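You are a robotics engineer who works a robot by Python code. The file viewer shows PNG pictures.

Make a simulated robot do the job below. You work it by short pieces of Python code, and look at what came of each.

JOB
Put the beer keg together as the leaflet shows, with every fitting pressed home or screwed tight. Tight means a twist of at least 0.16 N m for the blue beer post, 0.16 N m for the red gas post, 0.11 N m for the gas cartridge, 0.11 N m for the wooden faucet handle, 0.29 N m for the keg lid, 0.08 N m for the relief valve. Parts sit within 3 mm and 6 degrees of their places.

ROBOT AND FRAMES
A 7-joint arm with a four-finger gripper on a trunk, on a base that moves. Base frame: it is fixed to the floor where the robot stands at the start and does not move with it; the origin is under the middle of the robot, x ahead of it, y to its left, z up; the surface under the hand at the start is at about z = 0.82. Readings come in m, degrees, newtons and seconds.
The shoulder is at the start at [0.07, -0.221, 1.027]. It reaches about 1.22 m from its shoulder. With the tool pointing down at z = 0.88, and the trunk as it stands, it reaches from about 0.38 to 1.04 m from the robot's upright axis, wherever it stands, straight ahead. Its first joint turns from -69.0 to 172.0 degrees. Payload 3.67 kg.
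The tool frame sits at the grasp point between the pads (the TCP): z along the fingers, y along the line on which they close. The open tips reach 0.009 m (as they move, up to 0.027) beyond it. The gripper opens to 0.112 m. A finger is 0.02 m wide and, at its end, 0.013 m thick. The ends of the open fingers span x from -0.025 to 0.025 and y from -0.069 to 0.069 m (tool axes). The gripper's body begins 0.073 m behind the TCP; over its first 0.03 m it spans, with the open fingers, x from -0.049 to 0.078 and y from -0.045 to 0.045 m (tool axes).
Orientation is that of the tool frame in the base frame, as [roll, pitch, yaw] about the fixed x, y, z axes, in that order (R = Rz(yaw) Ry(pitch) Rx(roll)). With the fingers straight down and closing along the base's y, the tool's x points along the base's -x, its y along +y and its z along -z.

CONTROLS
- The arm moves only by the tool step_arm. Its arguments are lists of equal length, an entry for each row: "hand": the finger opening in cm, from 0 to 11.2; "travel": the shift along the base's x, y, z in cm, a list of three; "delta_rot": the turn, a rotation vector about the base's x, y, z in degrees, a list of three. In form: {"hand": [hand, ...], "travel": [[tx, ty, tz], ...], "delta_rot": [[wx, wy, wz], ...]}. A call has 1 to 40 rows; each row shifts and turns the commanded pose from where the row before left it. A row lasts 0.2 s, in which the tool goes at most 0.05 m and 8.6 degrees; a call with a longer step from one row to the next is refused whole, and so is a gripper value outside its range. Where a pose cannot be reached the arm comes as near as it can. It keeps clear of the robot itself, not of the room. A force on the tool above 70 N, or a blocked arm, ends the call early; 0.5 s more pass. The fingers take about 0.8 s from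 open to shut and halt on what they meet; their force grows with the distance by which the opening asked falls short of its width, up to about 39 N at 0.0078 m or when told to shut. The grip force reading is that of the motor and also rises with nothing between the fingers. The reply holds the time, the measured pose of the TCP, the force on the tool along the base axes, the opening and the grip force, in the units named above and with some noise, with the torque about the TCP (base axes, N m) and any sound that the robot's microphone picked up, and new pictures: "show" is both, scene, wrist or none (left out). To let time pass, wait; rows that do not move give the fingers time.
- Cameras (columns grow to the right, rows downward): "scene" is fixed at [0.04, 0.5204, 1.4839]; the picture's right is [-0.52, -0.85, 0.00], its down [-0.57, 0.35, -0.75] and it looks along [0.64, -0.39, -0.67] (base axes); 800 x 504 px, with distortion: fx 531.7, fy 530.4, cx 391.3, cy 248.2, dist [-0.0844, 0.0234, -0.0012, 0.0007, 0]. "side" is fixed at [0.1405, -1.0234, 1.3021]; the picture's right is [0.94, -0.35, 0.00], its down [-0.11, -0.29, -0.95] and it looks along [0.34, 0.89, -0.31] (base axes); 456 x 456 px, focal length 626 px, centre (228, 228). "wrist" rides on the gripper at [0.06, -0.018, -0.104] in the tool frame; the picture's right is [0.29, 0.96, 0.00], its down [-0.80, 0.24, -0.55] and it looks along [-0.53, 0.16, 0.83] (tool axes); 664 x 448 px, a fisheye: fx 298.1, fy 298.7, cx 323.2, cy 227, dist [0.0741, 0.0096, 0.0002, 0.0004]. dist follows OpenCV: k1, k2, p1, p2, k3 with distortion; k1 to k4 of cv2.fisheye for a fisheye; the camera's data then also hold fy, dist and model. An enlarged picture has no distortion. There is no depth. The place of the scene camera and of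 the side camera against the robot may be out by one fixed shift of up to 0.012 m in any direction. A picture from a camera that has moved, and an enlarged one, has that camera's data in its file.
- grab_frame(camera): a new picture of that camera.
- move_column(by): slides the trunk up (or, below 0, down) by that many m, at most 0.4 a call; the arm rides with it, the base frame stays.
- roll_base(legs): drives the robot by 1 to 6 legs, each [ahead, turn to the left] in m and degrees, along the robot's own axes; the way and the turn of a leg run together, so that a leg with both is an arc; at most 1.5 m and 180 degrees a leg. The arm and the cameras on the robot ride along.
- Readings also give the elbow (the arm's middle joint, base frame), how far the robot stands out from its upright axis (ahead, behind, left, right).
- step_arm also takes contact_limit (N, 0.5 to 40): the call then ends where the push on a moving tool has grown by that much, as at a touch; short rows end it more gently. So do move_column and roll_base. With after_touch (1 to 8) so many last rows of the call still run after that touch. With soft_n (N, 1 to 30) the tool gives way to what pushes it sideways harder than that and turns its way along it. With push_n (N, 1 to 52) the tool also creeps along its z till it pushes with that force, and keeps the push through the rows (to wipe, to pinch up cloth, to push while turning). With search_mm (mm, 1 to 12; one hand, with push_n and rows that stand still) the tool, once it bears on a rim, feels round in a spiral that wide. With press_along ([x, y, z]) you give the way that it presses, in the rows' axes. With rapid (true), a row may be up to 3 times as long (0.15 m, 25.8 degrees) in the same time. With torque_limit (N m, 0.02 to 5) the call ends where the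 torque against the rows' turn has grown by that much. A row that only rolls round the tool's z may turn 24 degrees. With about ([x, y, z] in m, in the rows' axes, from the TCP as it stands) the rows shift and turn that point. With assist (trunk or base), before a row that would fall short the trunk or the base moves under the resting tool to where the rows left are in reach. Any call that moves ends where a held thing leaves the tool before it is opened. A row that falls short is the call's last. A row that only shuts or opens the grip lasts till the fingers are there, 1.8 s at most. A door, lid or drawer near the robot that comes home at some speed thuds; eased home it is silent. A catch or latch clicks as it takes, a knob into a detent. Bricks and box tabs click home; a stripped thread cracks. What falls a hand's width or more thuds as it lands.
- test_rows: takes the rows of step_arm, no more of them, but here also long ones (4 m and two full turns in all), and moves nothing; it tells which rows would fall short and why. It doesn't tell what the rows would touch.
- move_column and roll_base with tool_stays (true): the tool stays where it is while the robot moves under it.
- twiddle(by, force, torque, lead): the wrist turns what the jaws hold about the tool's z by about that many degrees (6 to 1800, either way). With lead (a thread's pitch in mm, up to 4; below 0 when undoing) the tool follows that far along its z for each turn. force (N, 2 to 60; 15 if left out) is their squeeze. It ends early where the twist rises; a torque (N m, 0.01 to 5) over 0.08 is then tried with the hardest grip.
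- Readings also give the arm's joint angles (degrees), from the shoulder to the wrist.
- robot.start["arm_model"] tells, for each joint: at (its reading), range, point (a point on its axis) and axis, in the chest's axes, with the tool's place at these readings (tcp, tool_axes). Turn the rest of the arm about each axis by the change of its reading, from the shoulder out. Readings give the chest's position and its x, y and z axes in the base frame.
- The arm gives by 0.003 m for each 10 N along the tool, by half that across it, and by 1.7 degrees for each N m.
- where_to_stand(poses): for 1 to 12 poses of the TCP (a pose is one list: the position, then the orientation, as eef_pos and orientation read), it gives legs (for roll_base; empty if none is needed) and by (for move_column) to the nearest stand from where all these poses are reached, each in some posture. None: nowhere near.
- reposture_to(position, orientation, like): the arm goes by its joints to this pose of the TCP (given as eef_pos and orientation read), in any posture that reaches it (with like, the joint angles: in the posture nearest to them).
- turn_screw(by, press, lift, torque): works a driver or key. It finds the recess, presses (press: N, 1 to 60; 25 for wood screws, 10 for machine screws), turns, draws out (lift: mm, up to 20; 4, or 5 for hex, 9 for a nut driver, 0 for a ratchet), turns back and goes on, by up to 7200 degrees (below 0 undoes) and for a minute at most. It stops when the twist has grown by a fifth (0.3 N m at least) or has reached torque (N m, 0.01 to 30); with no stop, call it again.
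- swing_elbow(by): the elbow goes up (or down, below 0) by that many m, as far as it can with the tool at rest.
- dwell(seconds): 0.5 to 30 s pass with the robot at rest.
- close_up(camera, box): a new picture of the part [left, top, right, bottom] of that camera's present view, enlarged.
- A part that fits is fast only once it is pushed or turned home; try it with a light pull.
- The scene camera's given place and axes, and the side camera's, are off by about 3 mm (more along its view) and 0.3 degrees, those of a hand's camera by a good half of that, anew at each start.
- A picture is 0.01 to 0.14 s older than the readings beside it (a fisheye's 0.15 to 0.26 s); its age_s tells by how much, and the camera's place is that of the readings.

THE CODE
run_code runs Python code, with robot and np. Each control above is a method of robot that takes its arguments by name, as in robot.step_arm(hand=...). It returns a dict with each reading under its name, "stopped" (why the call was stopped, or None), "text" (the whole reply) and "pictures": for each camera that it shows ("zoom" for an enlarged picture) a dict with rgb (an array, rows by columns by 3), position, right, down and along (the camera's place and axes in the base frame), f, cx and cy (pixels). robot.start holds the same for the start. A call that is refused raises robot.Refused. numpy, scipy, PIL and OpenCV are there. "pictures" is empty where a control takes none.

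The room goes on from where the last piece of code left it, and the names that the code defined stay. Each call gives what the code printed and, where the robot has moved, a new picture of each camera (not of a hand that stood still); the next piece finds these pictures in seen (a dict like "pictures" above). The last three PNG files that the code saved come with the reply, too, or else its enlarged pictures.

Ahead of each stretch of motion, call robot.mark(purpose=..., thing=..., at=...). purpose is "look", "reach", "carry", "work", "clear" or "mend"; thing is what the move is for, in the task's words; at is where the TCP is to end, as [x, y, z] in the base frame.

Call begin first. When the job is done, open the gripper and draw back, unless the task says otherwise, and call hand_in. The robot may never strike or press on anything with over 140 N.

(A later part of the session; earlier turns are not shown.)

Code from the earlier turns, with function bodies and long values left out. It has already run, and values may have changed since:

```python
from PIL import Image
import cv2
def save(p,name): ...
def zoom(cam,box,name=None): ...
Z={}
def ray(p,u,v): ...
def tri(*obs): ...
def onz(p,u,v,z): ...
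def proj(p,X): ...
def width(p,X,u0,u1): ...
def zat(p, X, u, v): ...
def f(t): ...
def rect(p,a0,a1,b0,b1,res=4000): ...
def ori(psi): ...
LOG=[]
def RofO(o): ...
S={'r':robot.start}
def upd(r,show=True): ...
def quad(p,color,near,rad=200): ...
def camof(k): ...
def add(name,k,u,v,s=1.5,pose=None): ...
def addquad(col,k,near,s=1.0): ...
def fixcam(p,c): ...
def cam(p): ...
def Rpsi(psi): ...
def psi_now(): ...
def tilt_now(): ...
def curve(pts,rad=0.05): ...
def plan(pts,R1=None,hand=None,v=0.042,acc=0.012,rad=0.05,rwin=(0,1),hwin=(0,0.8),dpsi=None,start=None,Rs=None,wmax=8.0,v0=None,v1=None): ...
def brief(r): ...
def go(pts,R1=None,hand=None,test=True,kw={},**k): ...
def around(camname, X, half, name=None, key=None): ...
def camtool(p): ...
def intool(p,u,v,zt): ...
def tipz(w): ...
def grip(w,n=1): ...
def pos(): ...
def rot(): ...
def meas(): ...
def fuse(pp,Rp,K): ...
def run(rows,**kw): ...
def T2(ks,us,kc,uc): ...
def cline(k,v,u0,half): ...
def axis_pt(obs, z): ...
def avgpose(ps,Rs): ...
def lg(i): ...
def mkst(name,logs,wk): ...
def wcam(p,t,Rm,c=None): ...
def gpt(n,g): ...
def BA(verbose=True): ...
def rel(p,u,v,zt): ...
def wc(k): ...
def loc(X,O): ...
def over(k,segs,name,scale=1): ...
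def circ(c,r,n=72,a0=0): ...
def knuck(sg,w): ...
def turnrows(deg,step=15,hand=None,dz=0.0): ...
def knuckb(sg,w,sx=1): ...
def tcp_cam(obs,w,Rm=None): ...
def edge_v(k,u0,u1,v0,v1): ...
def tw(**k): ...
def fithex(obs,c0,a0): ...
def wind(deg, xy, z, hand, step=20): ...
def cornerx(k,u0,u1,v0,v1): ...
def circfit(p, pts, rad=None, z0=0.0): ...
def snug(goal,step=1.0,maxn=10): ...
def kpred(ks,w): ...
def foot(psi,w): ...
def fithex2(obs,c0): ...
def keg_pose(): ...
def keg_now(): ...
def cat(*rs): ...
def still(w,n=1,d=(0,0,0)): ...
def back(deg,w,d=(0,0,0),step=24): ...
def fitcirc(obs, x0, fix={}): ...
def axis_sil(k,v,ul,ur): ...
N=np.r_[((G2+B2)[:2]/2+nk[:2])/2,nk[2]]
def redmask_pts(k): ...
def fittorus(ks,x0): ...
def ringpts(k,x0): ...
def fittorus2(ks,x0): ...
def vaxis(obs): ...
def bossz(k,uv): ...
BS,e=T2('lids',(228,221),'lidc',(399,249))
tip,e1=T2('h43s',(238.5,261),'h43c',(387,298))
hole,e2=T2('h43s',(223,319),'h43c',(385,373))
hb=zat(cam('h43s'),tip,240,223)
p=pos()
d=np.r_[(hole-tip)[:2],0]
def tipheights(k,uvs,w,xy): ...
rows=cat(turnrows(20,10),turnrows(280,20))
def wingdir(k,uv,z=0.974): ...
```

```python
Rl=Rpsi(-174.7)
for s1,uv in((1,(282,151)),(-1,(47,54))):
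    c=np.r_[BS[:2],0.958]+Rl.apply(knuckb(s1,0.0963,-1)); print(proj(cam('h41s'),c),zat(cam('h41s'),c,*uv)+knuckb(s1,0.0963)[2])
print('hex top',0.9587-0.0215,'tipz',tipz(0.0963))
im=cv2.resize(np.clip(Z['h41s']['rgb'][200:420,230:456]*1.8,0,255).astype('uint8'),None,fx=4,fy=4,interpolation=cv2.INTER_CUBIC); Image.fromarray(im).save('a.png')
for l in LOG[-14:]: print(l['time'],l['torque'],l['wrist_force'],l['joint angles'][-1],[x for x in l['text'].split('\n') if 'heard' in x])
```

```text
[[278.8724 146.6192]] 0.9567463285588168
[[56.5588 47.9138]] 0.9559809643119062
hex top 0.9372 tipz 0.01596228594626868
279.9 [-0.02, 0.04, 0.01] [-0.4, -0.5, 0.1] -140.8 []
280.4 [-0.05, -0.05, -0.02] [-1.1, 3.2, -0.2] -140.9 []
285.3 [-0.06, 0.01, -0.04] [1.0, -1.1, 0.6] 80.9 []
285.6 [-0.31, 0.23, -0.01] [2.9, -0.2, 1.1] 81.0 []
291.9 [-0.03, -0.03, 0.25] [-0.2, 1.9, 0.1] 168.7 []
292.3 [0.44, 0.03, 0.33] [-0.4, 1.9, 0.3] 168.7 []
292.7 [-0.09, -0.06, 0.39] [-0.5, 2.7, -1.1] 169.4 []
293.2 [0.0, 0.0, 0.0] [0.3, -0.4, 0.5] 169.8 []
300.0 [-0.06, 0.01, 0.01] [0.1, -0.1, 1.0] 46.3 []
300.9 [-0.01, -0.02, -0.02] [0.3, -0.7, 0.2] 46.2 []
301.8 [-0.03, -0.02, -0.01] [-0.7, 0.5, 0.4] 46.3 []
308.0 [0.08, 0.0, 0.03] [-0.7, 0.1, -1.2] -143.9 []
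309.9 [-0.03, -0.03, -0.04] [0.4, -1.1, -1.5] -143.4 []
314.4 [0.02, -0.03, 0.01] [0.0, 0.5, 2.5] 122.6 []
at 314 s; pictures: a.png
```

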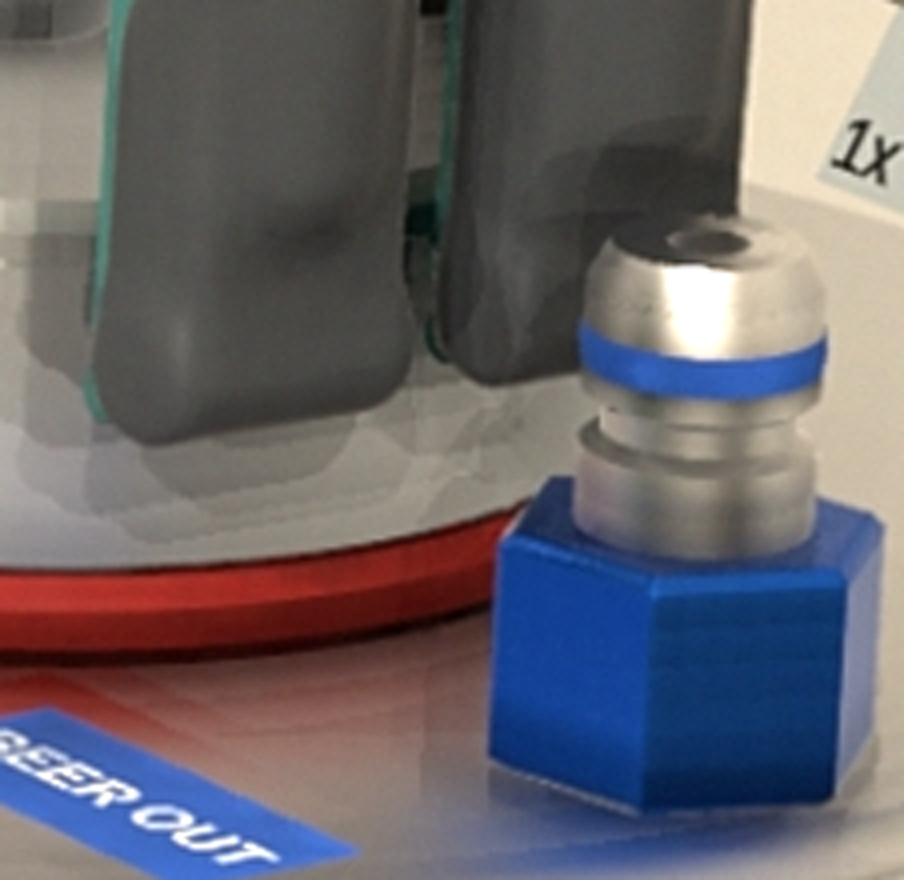

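```python
robot.mark(purpose='mend',thing='keg lid',at=list(np.r_[BS[:2],0.963]))
r=run(cat(still(1.45,1,(0,0,0.001)),still(2.6),still(2.6,1,(0,0,0.004)),still(10.4)))
p=pos()
r=go([np.r_[p[:2],0.9625]],Rpsi(psi_now()+60),None,acc=0.006)
Z['w46']=zoom('wrist',[190,70,470,320],'c.png');around('side',N+[0,0,0.025],0.085,'a.png','h46s');around('scene',N+[0,0,0.025],0.11,'b.png','h46c');
kpred(['h46c','h46s'],r['opening'])
```

```text
t 315.9 pos [0.6978 0.0032 1.0079] psi -80.7 tilt [-0.03  0.15] F [0.0, 0.3, 0.1] T [-0.02, 0.01, 0.01] open 0.1045 grip 0.0 J [163.7, 19.9, 6.4, 114.4, -26.1, -53.5, 122.1]  
   > joints allow a turn about the tool's z of: [90.0, -330.0]
   est [0.6992 0.0032 1.0078] innov mm [-1.8  2.7  0.1] deg [0.06 0.01 0.52]
t 318.0 pos [0.6988 0.0028 0.96  ] psi -19.9 tilt [-0.02  0.01] F [0.3, 0.5, 0.4] T [-0.04, -0.04, -0.01] open 0.1045 grip 0.0 J [157.6, 32.7, 16.3, 116.3, -44.3, -57.0, 77.3]  
   > joints allow a turn about the tool's z of: [150.0, -270.0]
   est [0.6991 0.0031 0.96  ] innov mm [-0.4 -0.4 -2.5] deg [0.03 0.09 0.79]
   rows 8 err mm [-0.1 -0.1 -2.5]
h46c {(1, 1): [188.0, 220.0], (1, -1): [145.0, 121.0], (-1, 1): [671.0, 169.0], (-1, -1): [611.0, 73.0]}
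h46s {(1, 1): [140.0, 95.0], (1, -1): [272.0, 95.0], (-1, 1): [183.0, 188.0], (-1, -1): [330.0, 187.0]}
at 318 s; pictures: scene, wrist, side, c.png, a.png, b.png
```

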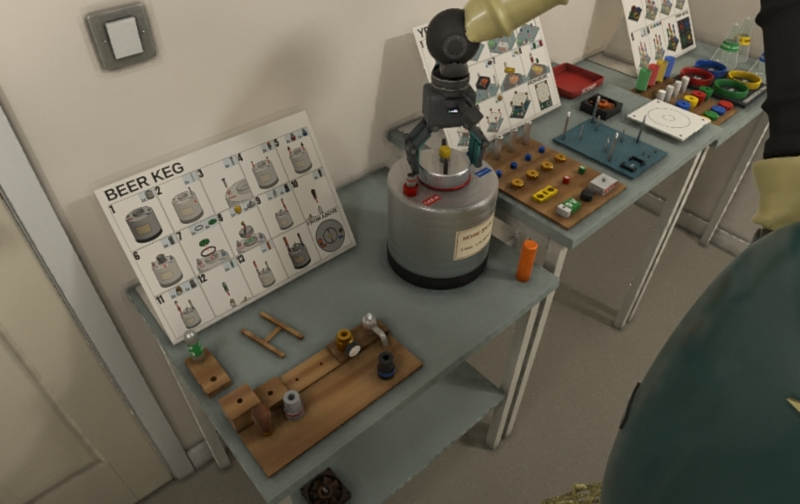

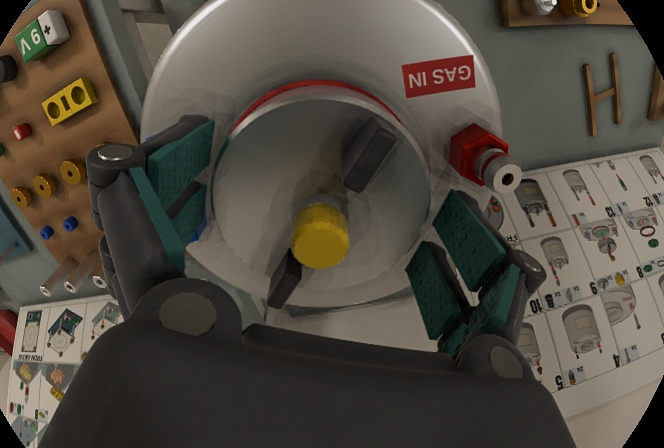

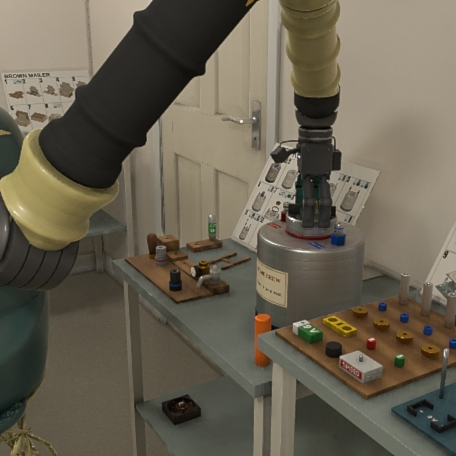

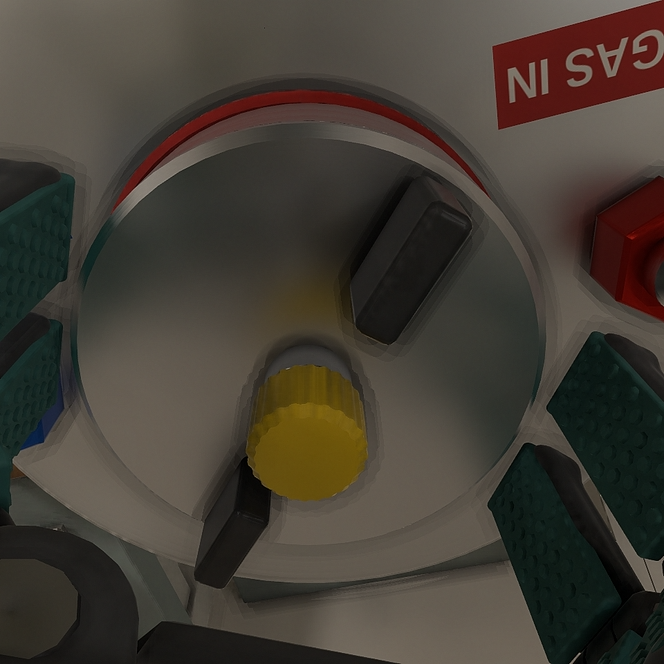

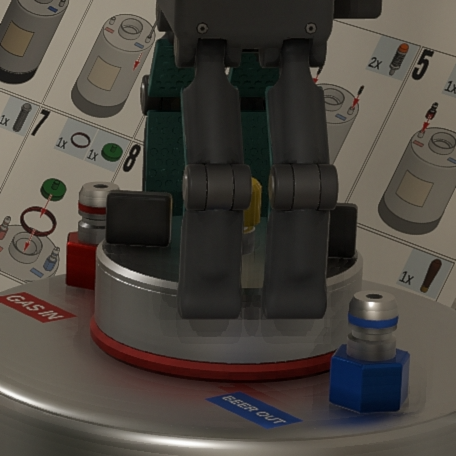

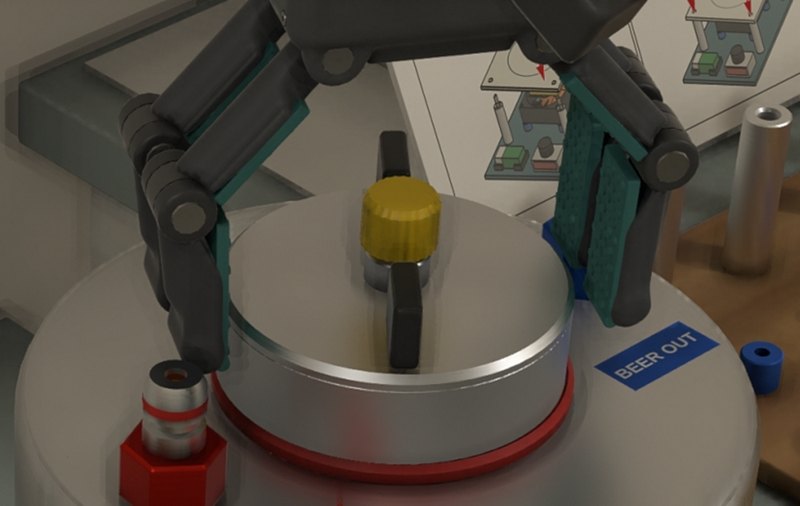

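```python
t,e=tcp_cam([('h46s',1,(143,95)),('h46s',-1,(186,188)),('h46c',1,(188,219)),('h46c',-1,(672,167))],0.1045)
f_=rot().inv().apply(BS-t); w=rel(Z['w46'],307,458,t[2]-0.9822); print(t,e,f_,w)
o=(f_+w)/2; S['p']=t.copy(); d=rot().apply([o[0],o[1],0]); d[2]=0
r=run(cat(still(10.05,1,d),still(9.2)))
T=snug(0.40,1.5,5)
around('scene',N+[0,0,0.025],0.075,'b.png','h47c');
```

```text
[0.6998 0.0025 0.9599] [-0.4  0.5 -0.2  0.1  0.3 -0.9 -0.5  0.3] [-0.0007 -0.0003 -0.0037] [ 0.0008 -0.0018 -0.0223]
t 318.7 pos [0.6991 0.0016 0.9616] psi -19.9 tilt [-0.07 -0.06] F [-1.0, 1.6, 2.0] T [-0.67, 0.19, -0.09] open 0.0974 grip 23.1 J [157.8, 32.6, 16.2, 116.3, -44.3, -57.1, 77.4]  
   > joints allow a turn about the tool's z of: [150.0, -270.0]
   est [0.6993 0.0016 0.9604] innov mm [-0.3  0.1  1.7] deg [-0.26  0.17 -0.2 ]
0 Tz [-0.01, 0.01, 0.57] F [-0.3, 2.8, -0.3] open 0.0968 yaw 159.4 []
at 319 s; pictures: scene, wrist, side, b.png
```

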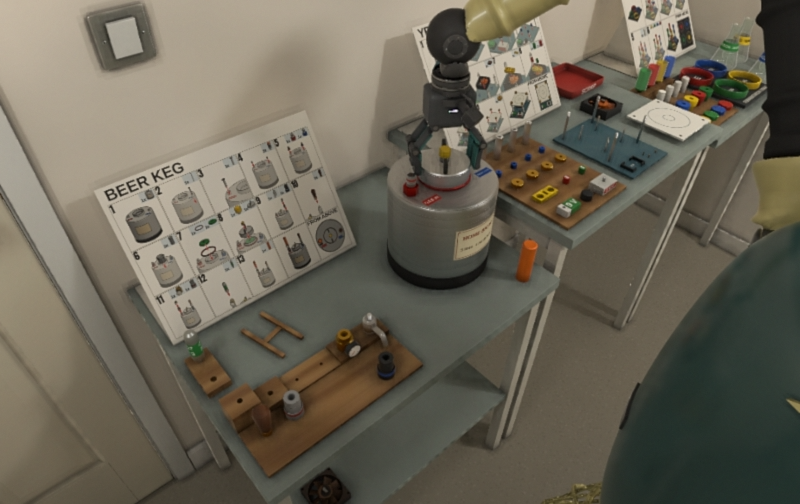

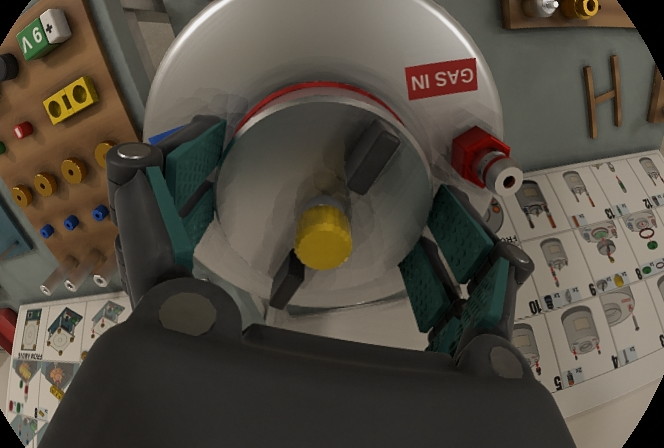

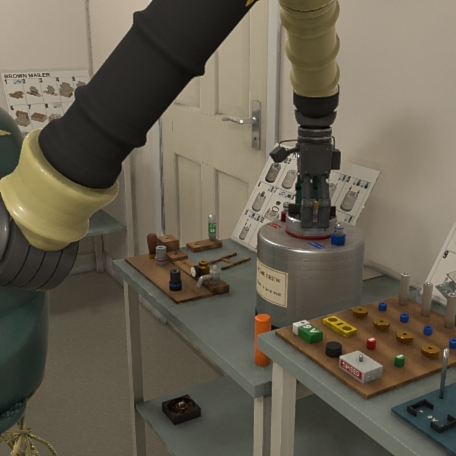

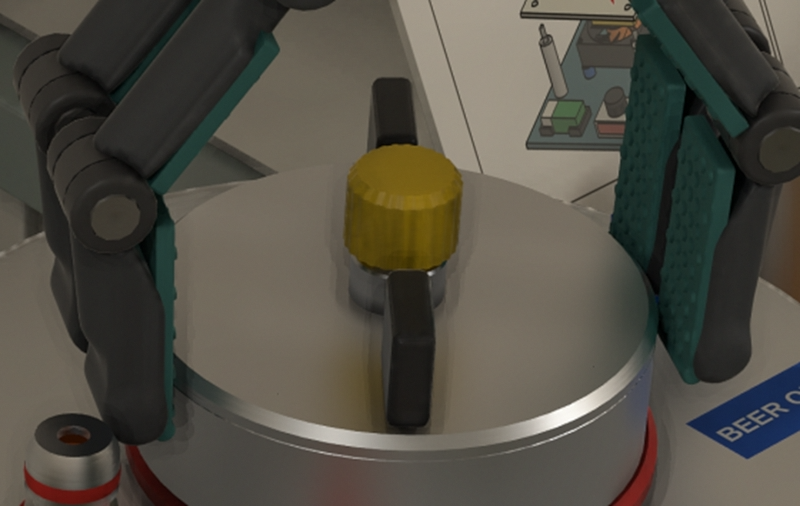

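```python
around('scene',BS+[0,0,0.01],0.08,'a.png','sc')
around('side',BS+[0,0,0.01],0.07,'b.png','sd')
p=robot.grab_frame(camera='wrist')['pictures']['wrist']; save(p,'c.png')
print([ (w,round(tipz(w),4)) for w in (0.0178,0.026,0.03,0.05,0.0968,0.104)])
print(psi_now(),pos())
```

```text
[(0.0178, np.float64(0.0265)), (0.026, np.float64(0.0269)), (0.03, np.float64(0.0269)), (0.05, np.float64(0.026)), (0.0968, np.float64(0.0158)), (0.104, np.float64(0.0128))]
-21.449963122688 [0.6993 0.0016 0.9604]
at 319 s; pictures: a.png, b.png, c.png
```

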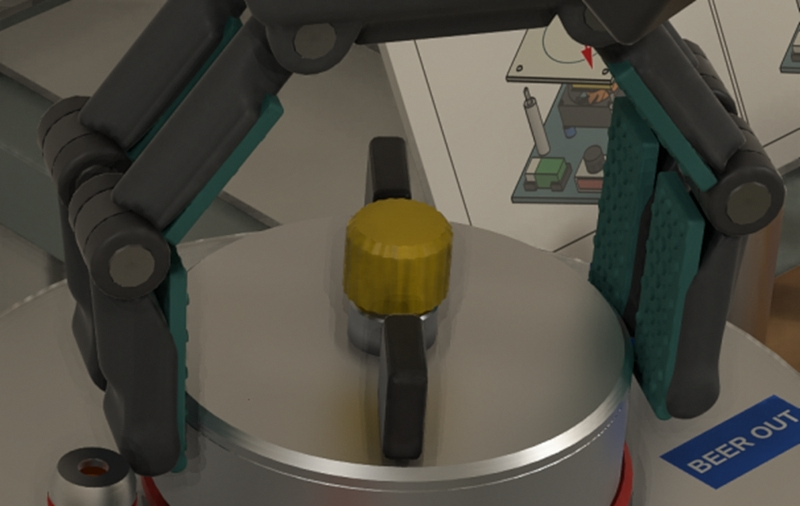

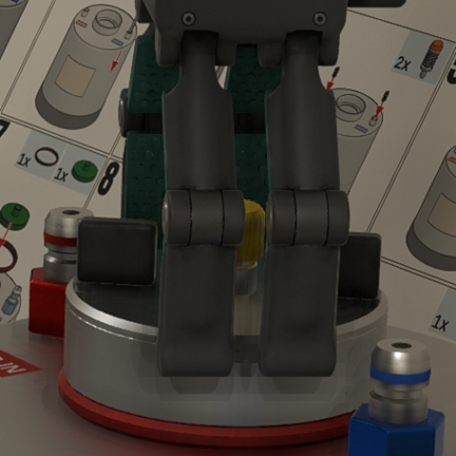

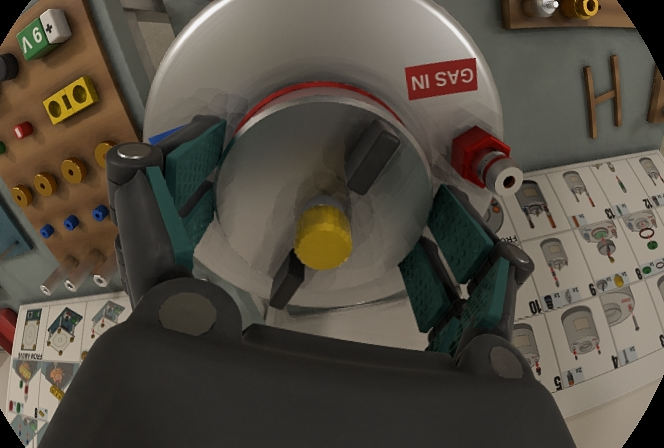

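```python
robot.mark(purpose='reach',thing='relief valve',at=[0.6995,0.0018,1.004])
up=dict(hand=[10.5,10.5,10.5,10.5],travel=[[0,0,0],[0,0,1.2],[0,0,2.0],[0,0,1.4]],delta_rot=[[0,0,0],[0,0,0],[0,0,8],[0,0,8]])
b=back(220,3.0)
n=len(b['hand']); b['hand']=[round(float(x),2) for x in np.maximum(3.0,np.linspace(9.5,1.0,n))]
r=run(cat(up,b)); print(psi_now())
around('scene',BS+[0,0,0.015],0.06,'a.png','sc')
around('side',BS+[0,0,0.015],0.05,'b.png','sd')
```

```text
t 322.9 pos [0.6996 0.0019 1.0071] psi -145.5 tilt [-0.03  0.05] F [-0.4, 0.4, 0.4] T [-0.01, -0.04, -0.01] open 0.0304 grip 0.1 J [137.6, 56.0, 54.8, 114.4, -65.0, -86.1, -140.0]  
   > joints allow a turn about the tool's z of: [360.0, -30.0]
   est [0.6994 0.0016 1.0065] innov mm [0.3 0.3 0.7] deg [-0.14  0.08 -0.05]
-145.46245471926997
at 323 s; pictures: scene, wrist, side, a.png, b.png
```

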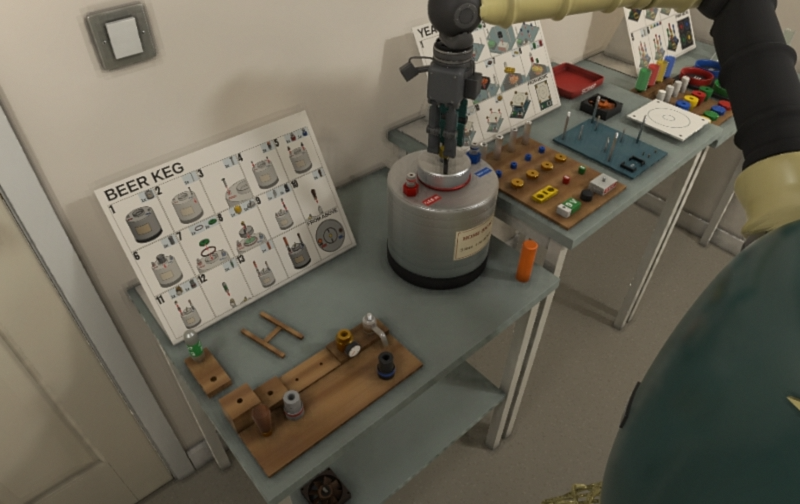

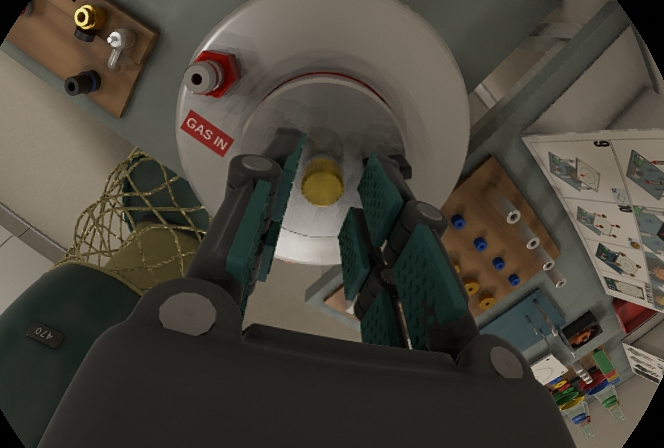

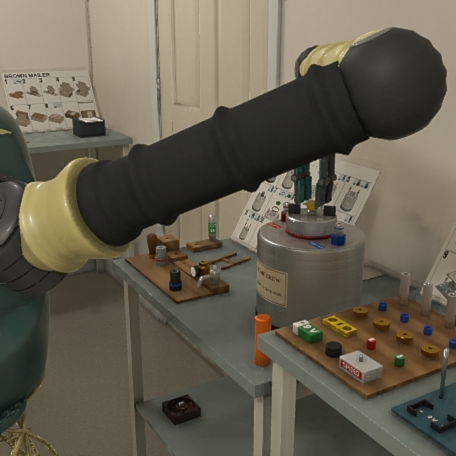

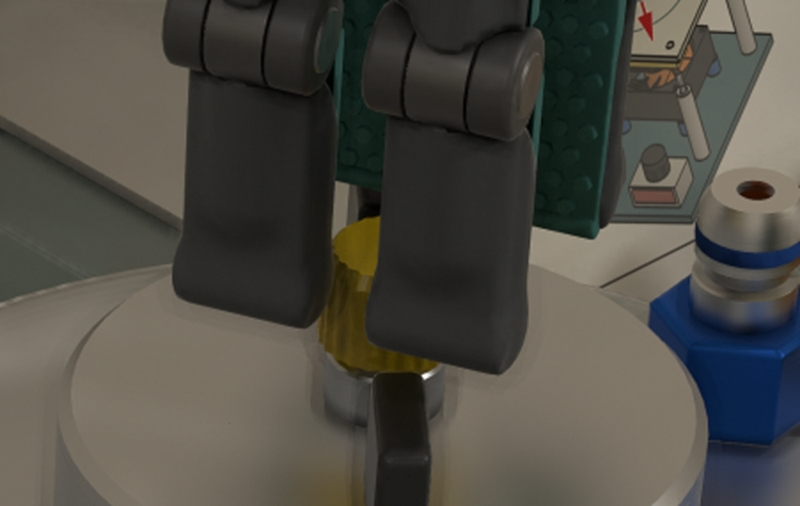

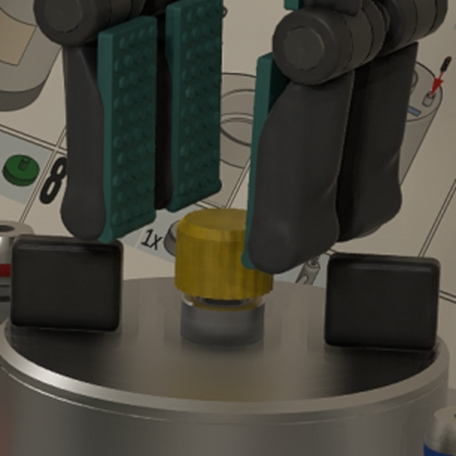

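```python
print(tipheights('sd',[(104,241),(221,191),(247,267)],0.0304,pos()))
print(tipheights('sc',[(598,238)],0.0304,pos()))
# wings: top edge in the side view
for s,uv in((1,(382,256)),(-1,(66,238))):
    X=BS+s*0.034*np.array([np.cos(np.radians(-32)),np.sin(np.radians(-32)),0]); print(proj(cam('sd'),np.r_[X[:2],0.974]),zat(cam('sd'),X,*uv))
over('sd',[circ(np.r_[BS[:2],z],0.0107) for z in (0.9661,0.9822)]+[circ(BS,0.009)],'a.png',2)
```

```text
[(np.float64(0.9794), [3.0, -1.0]), (np.float64(0.9794), [-7.0, -1.0]), (np.float64(0.9788), [-13.0, -4.0])]
[(np.float64(0.9805), [-8.0, 4.0])]
[[384.8524 258.3314]] 0.9744911750702696
[[ 68.6644 241.1539]] 0.9746935392814782
at 323 s; pictures: a.png
```

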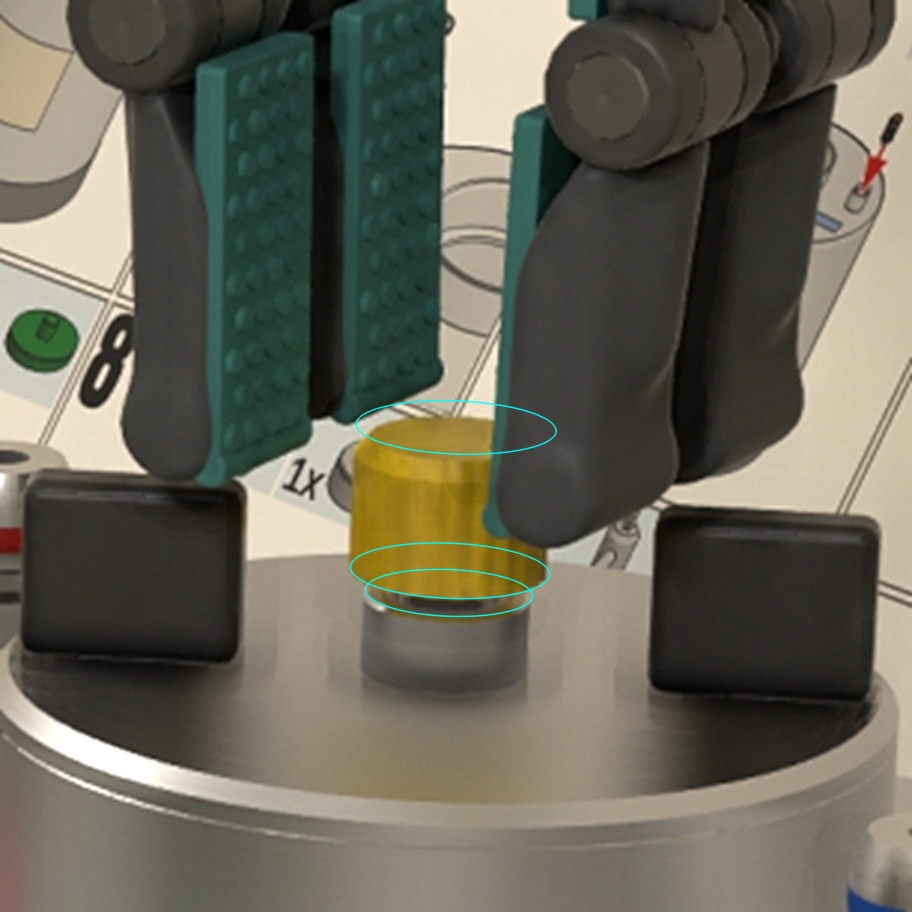

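```python
print(rel(seen['wrist'],322,186,pos()[2]-0.9811))
r=run(cat(still(3.0,2,(0.0002,0.0,-0.0031)),still(1.45,1),still(1.45,2)))
around('side',BS+[0,0,0.012],0.045,'b.png','sd')
around('scene',BS+[0,0,0.015],0.06,'a.png','sc')
```

```text
[ 0.0016 -0.0015  0.0254]
t 324.4 pos [0.699  0.0003 1.0027] psi -145.5 tilt [-0.03  0.06] F [-2.5, 1.8, 0.1] T [0.0, 0.03, -0.04] open 0.0177 grip 11.4 J [137.5, 56.0, 54.6, 114.6, -65.1, -85.7, -139.7]  
   > mean force: [-0.56, 0.91, -0.13]
   > joints allow a turn about the tool's z of: [360.0, -30.0]
   est [0.6994 0.0013 1.0033] innov mm [-0.6 -1.3 -0.7] deg [ 0.03  0.03 -0.34]
at 324 s; pictures: scene, wrist, side, b.png, a.png
```

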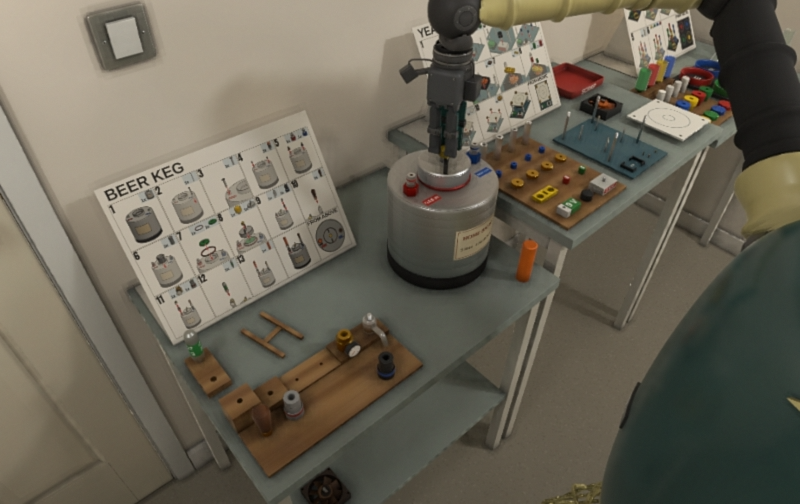

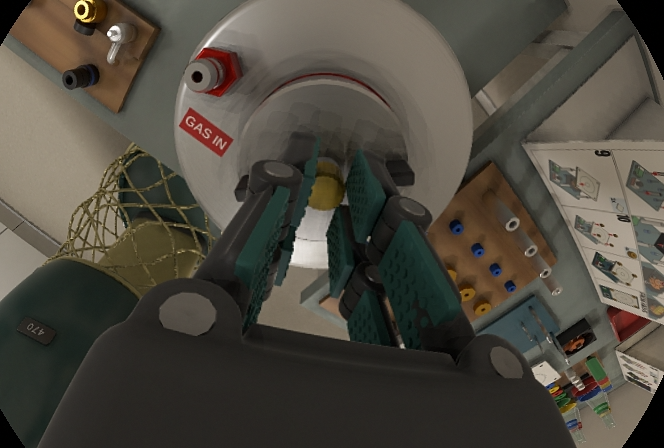

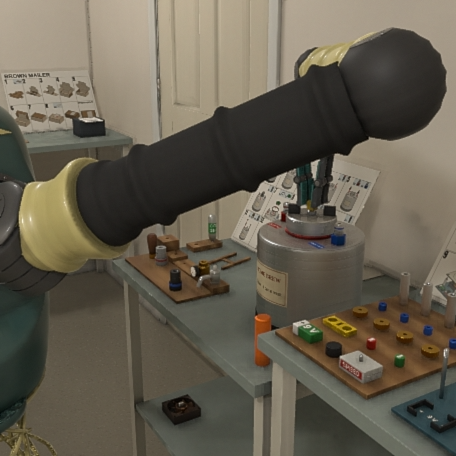

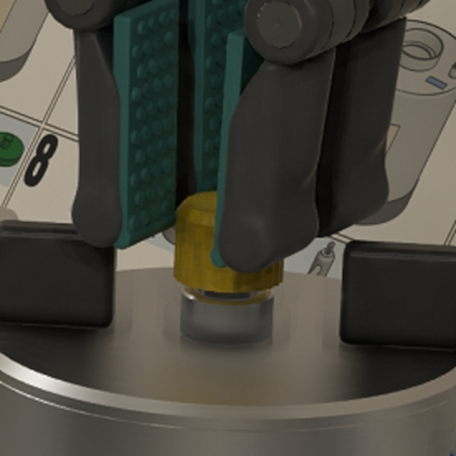

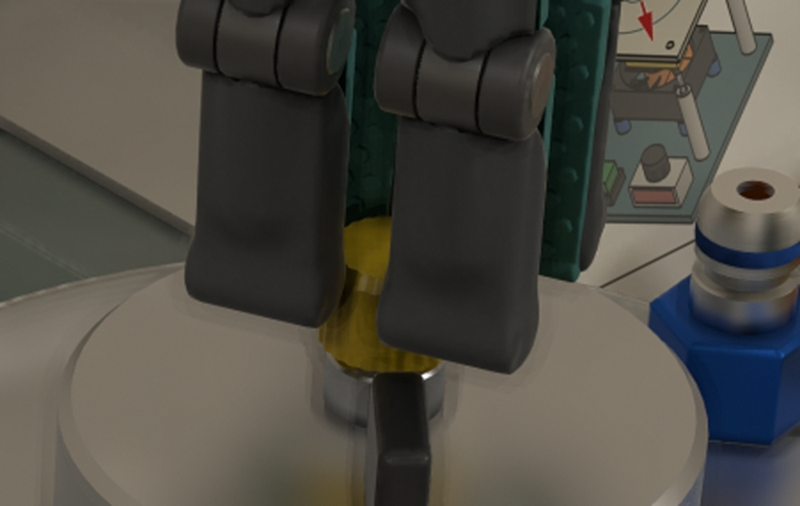

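```python
print(tipheights('sd',[(120,248),(217,267)],0.0177,BS))
print(tipheights('sc',[(578,279)],0.0177,BS))
```

```text
[(np.float64(0.9761), [11.0, -3.0]), (np.float64(0.9753), [-4.0, -7.0])]
[(np.float64(0.9767), [-9.0, -1.0])]
at 324 s; pictures: none, as the robot has not moved
```

```python
robot.mark(purpose='work',thing='relief valve',at=[0.6995,0.0015,1.003])
print(wingdir('sc',(404,455)))
r=run(turnrows(32,8,dz=-0.0004),torque_limit=0.07)
around('side',BS+[0,0,0.012],0.045,'b.png','sd')
around('scene',BS+[0,0,0.015],0.06,'a.png','sc')
```

```text
(np.float64(146.9), np.float64(45.6))
t 326.1 pos [0.699  0.0004 1.0027] psi -177.6 tilt [0.   0.08] F [-0.5, -0.5, -3.0] T [0.0, -0.05, -0.01] open 0.0177 grip 10.9 J [140.6, 54.6, 50.5, 114.6, -63.6, -83.5, -108.9]  
   > joints allow a turn about the tool's z of: [360.0, -60.0]
   est [0.6993 0.0011 1.0034] innov mm [-0.4 -0.9 -1. ] deg [ 0.03  0.01 -0.15]
at 326 s; pictures: scene, wrist, side, b.png, a.png
```

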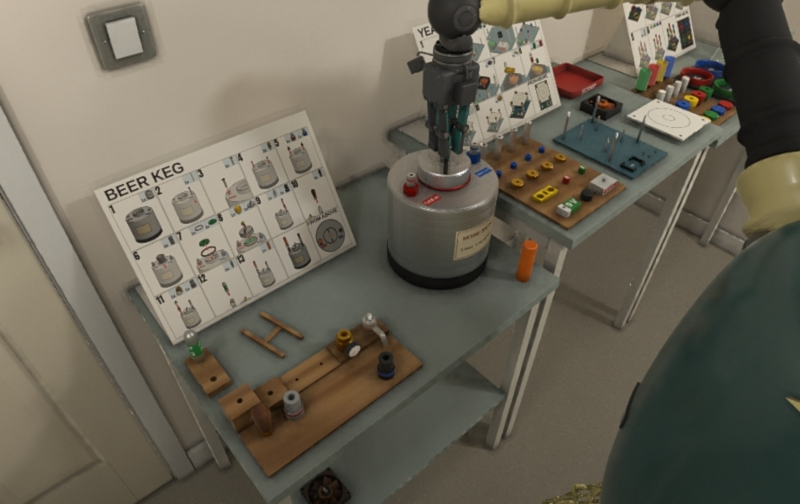

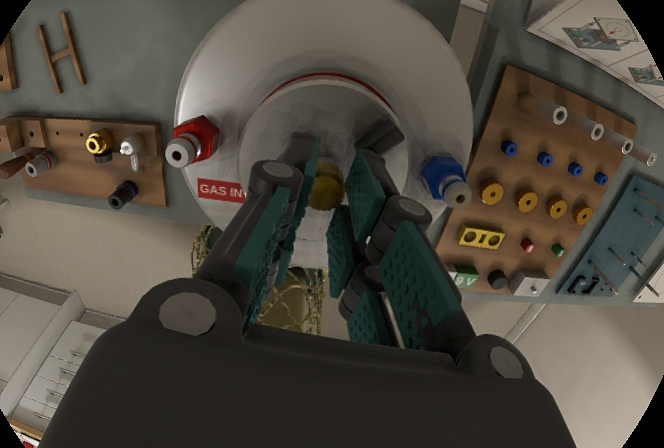

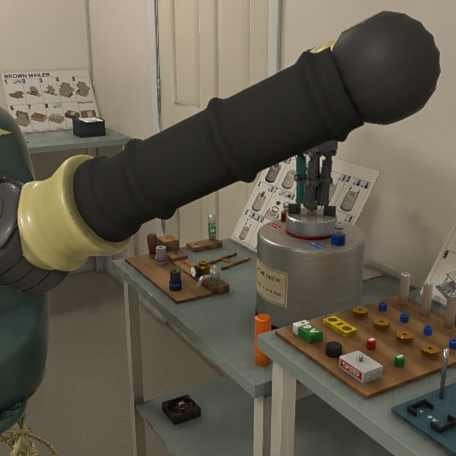

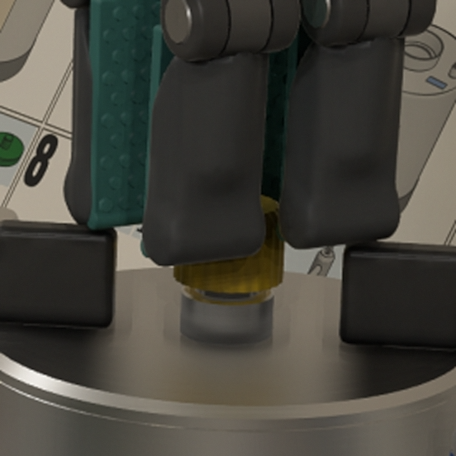

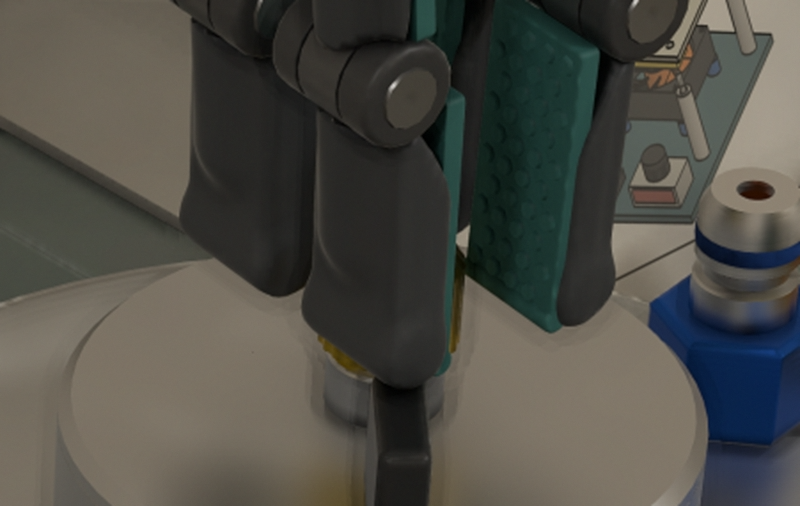

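```python
r=run(turnrows(300,14,dz=0.0005),torque_limit=0.07)
around('side',BS+[0,0,0.012],0.045,'b.png','sd')
around('scene',BS+[0,0,0.015],0.06,'a.png','sc')
```

```text
t 331.0 pos [0.6985 0.0028 1.0074] psi -101.0 tilt [ 0.05 -0.09] F [0.0, 0.0, -0.6] T [0.0, 0.01, 0.0] open 0.0146 grip 0.0 J [164.2, 15.5, 3.1, 114.4, -20.4, -51.9, 137.6] STOP stopped in row 22: the held thing left the tool; the commanded pose is now the measured one
   > joints allow a turn about the tool's z of: [70.0, -350.0]
   > stopped in row 22: the held thing left the tool; the commanded pose is now the measured one
   est [0.6987 0.0025 1.0074] innov mm [-0.8  1.7  4.5] deg [-0.16 -0.13 16.59]
at 331 s; pictures: scene, wrist, side, b.png, a.png
```

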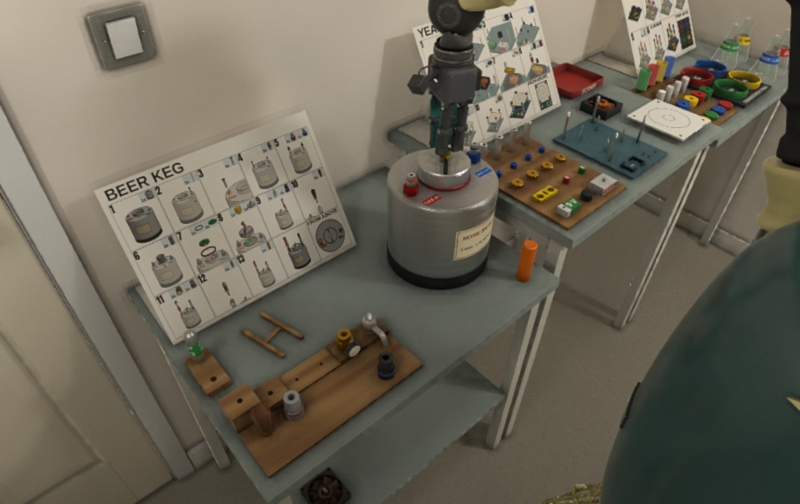

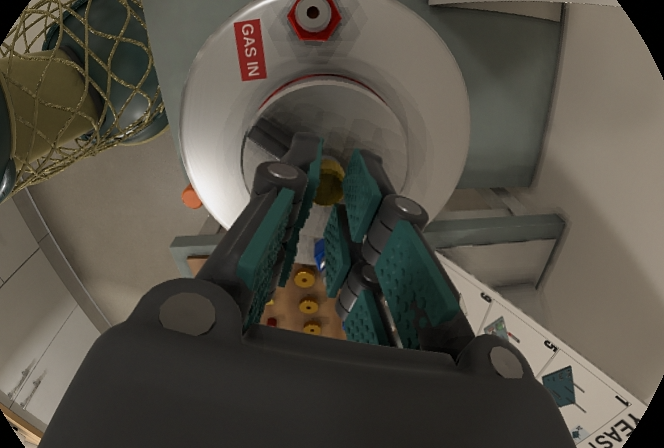

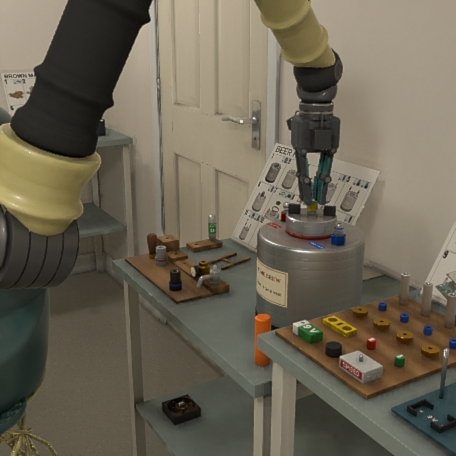

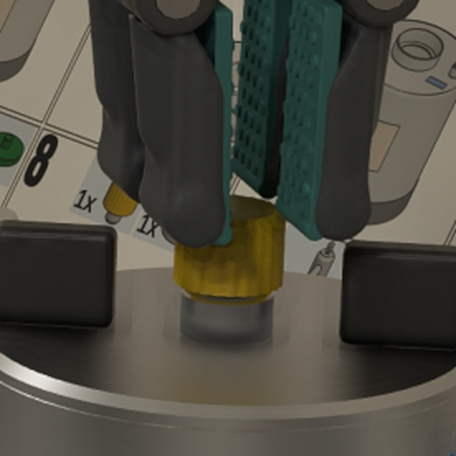

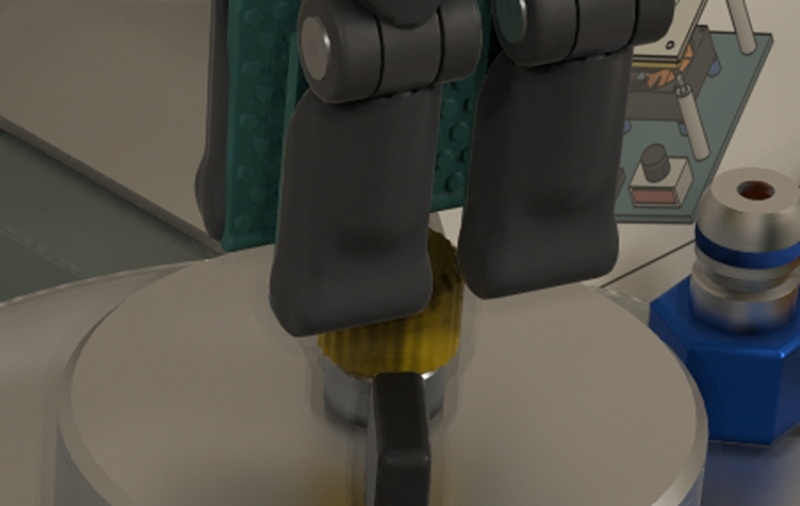

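```python
print(tipheights('sd',[(224,246),(314,240)],0.0146,pos()))
print('head bottom', zat(cam('sd'),BS+0.0107*np.r_[(cam('sd')['position']-BS)[:2]/np.linalg.norm((cam('sd')['position']-BS)[:2]),0],228,297))
robot.mark(purpose='reach',thing='relief valve',at=[0.6995,0.0015,1.003])
d=215-psi_now(); print(d)
r=run(cat(back(d,2.8,(0.6994-pos()[0],0.0016-pos()[1],0)),still(2.8,2,(0,0,-0.0025))))
around('side',BS+[0,0,0.012],0.045,'b.png','sd')
around('scene',BS+[0,0,0.015],0.06,'a.png','sc')
```

```text
[(np.float64(0.9796), [0.0, -8.0]), (np.float64(0.9802), [-16.0, -5.0])]
head bottom 0.9649806568426263
315.9999515254326
t 335.0 pos [ 0.7009 -0.0003  1.0033] psi -144.9 tilt [-0.06 -0.1 ] F [-1.3, -0.1, -0.3] T [0.04, 0.0, 0.02] open 0.0285 grip 0.1 J [137.6, 56.1, 54.7, 114.4, -65.1, -86.1, -141.1]  
   > joints allow a turn about the tool's z of: [360.0, -30.0]
   est [0.6998 0.0011 1.0045] innov mm [ 1.5 -1.9 -1.6] deg [-0.02  0.14  0.3 ]
at 335 s; pictures: scene, wrist, side, b.png, a.png
```

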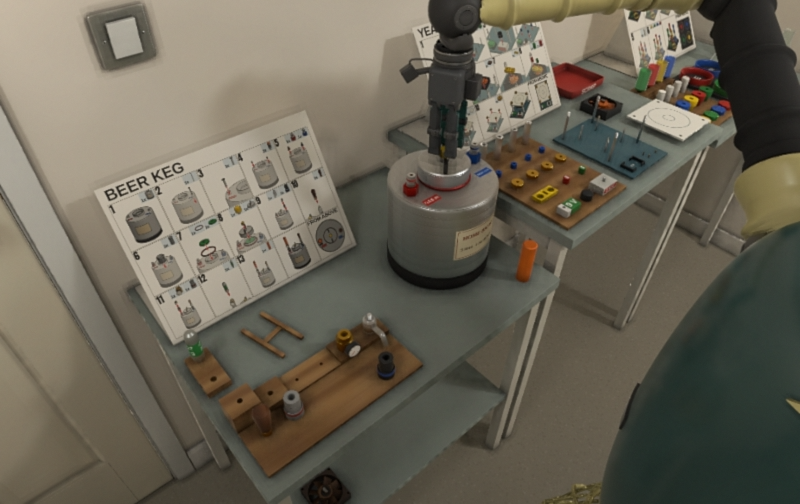

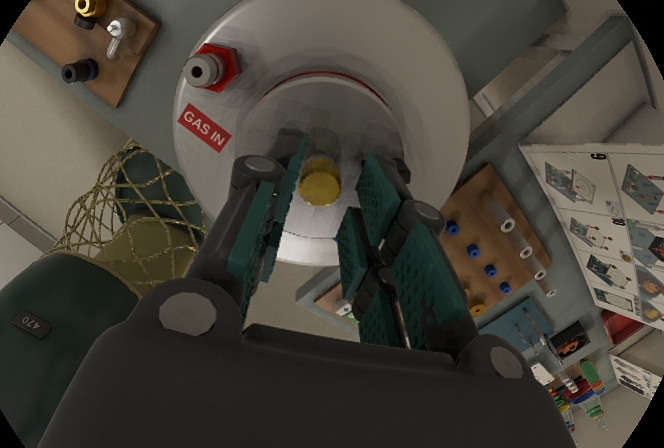

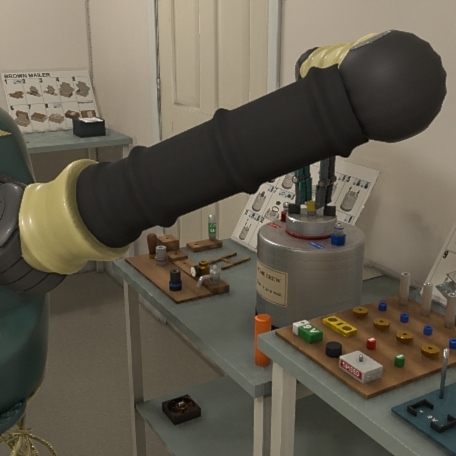

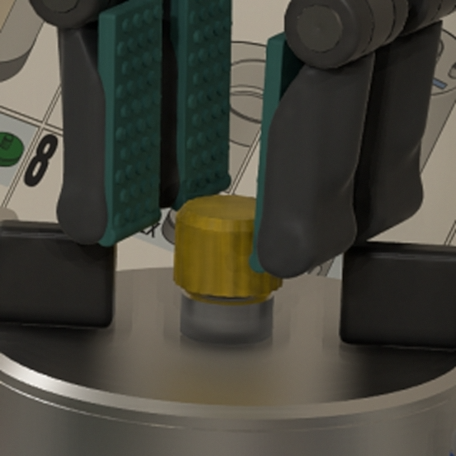

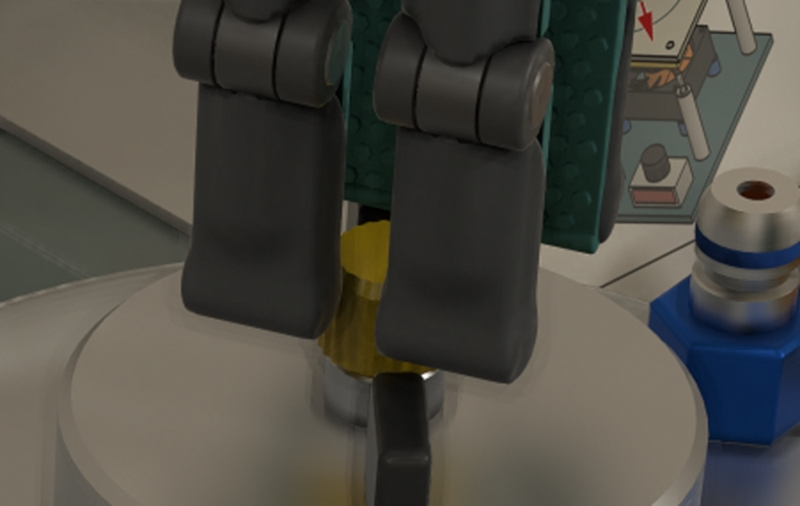

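```python
print(tipheights('sd',[(107,246),(229,190),(257,271)],0.0285,BS))
print(tipheights('sc',[(596,253)],0.0285,BS))
print(T2('sd',(257,271),'sc',(596,253)))
print(rel(seen['wrist'],320,187,1.0035-0.9802))
```

```text
[(np.float64(0.9757), [-0.0, -9.0]), (np.float64(0.9757), [-6.0, -9.0]), (np.float64(0.9756), [-17.0, -11.0])]
[(np.float64(0.978), [-15.0, 1.0])]
(array([ 0.6899, -0.0278,  0.9761]), np.float64(0.28))
[ 0.0018 -0.0025  0.0233]
at 335 s; pictures: none, as the robot has not moved
```

```python
robot.mark(purpose='work',thing='relief valve',at=[0.6995,0.0015,1.003])
r=run(cat(still(2.8,1,(-0.0006,0.0008,-0.0004)),still(1.3,1)))
r=run(turnrows(200,11,dz=0.0005),torque_limit=0.07)
around('side',BS+[0,0,0.012],0.045,'b.png','sd')
around('scene',BS+[0,0,0.015],0.06,'a.png','sc')
```

```text
t 335.9 pos [0.6993 0.0022 1.0023] psi -144.8 tilt [-0.08 -0.07] F [-0.3, 2.2, 0.4] T [-0.03, 0.01, 0.0] open 0.0174 grip 19.1 J [137.5, 56.0, 54.7, 114.5, -65.0, -85.8, -141.0]  
   > joints allow a turn about the tool's z of: [360.0, -30.0]
   est [0.6992 0.002  1.0037] innov mm [ 0.1  0.3 -1.8] deg [0.13 0.08 0.32]
t 338.6 pos [0.6993 0.0021 1.0021] psi 111.1 tilt [-0.13  0.32] F [-1.4, 1.6, 0.3] T [-0.01, 0.0, 0.02] open 0.0174 grip 18.6 J [146.9, 51.1, 41.5, 114.6, -60.0, -78.3, -40.4] STOP stopped in row 11: the torque grew by the amount asked; the commanded pose is now the measured one
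   > joints allow a turn about the tool's z of: [290.0, -140.0]
   > stopped in row 11: the torque grew by the amount asked; the commanded pose is now the measured one
   est [0.6993 0.0021 1.0023] innov mm [ 0.1  0.1 -1.1] deg [ 0.29 -0.16 95.94]
at 339 s; pictures: scene, wrist, side, b.png, a.png
```

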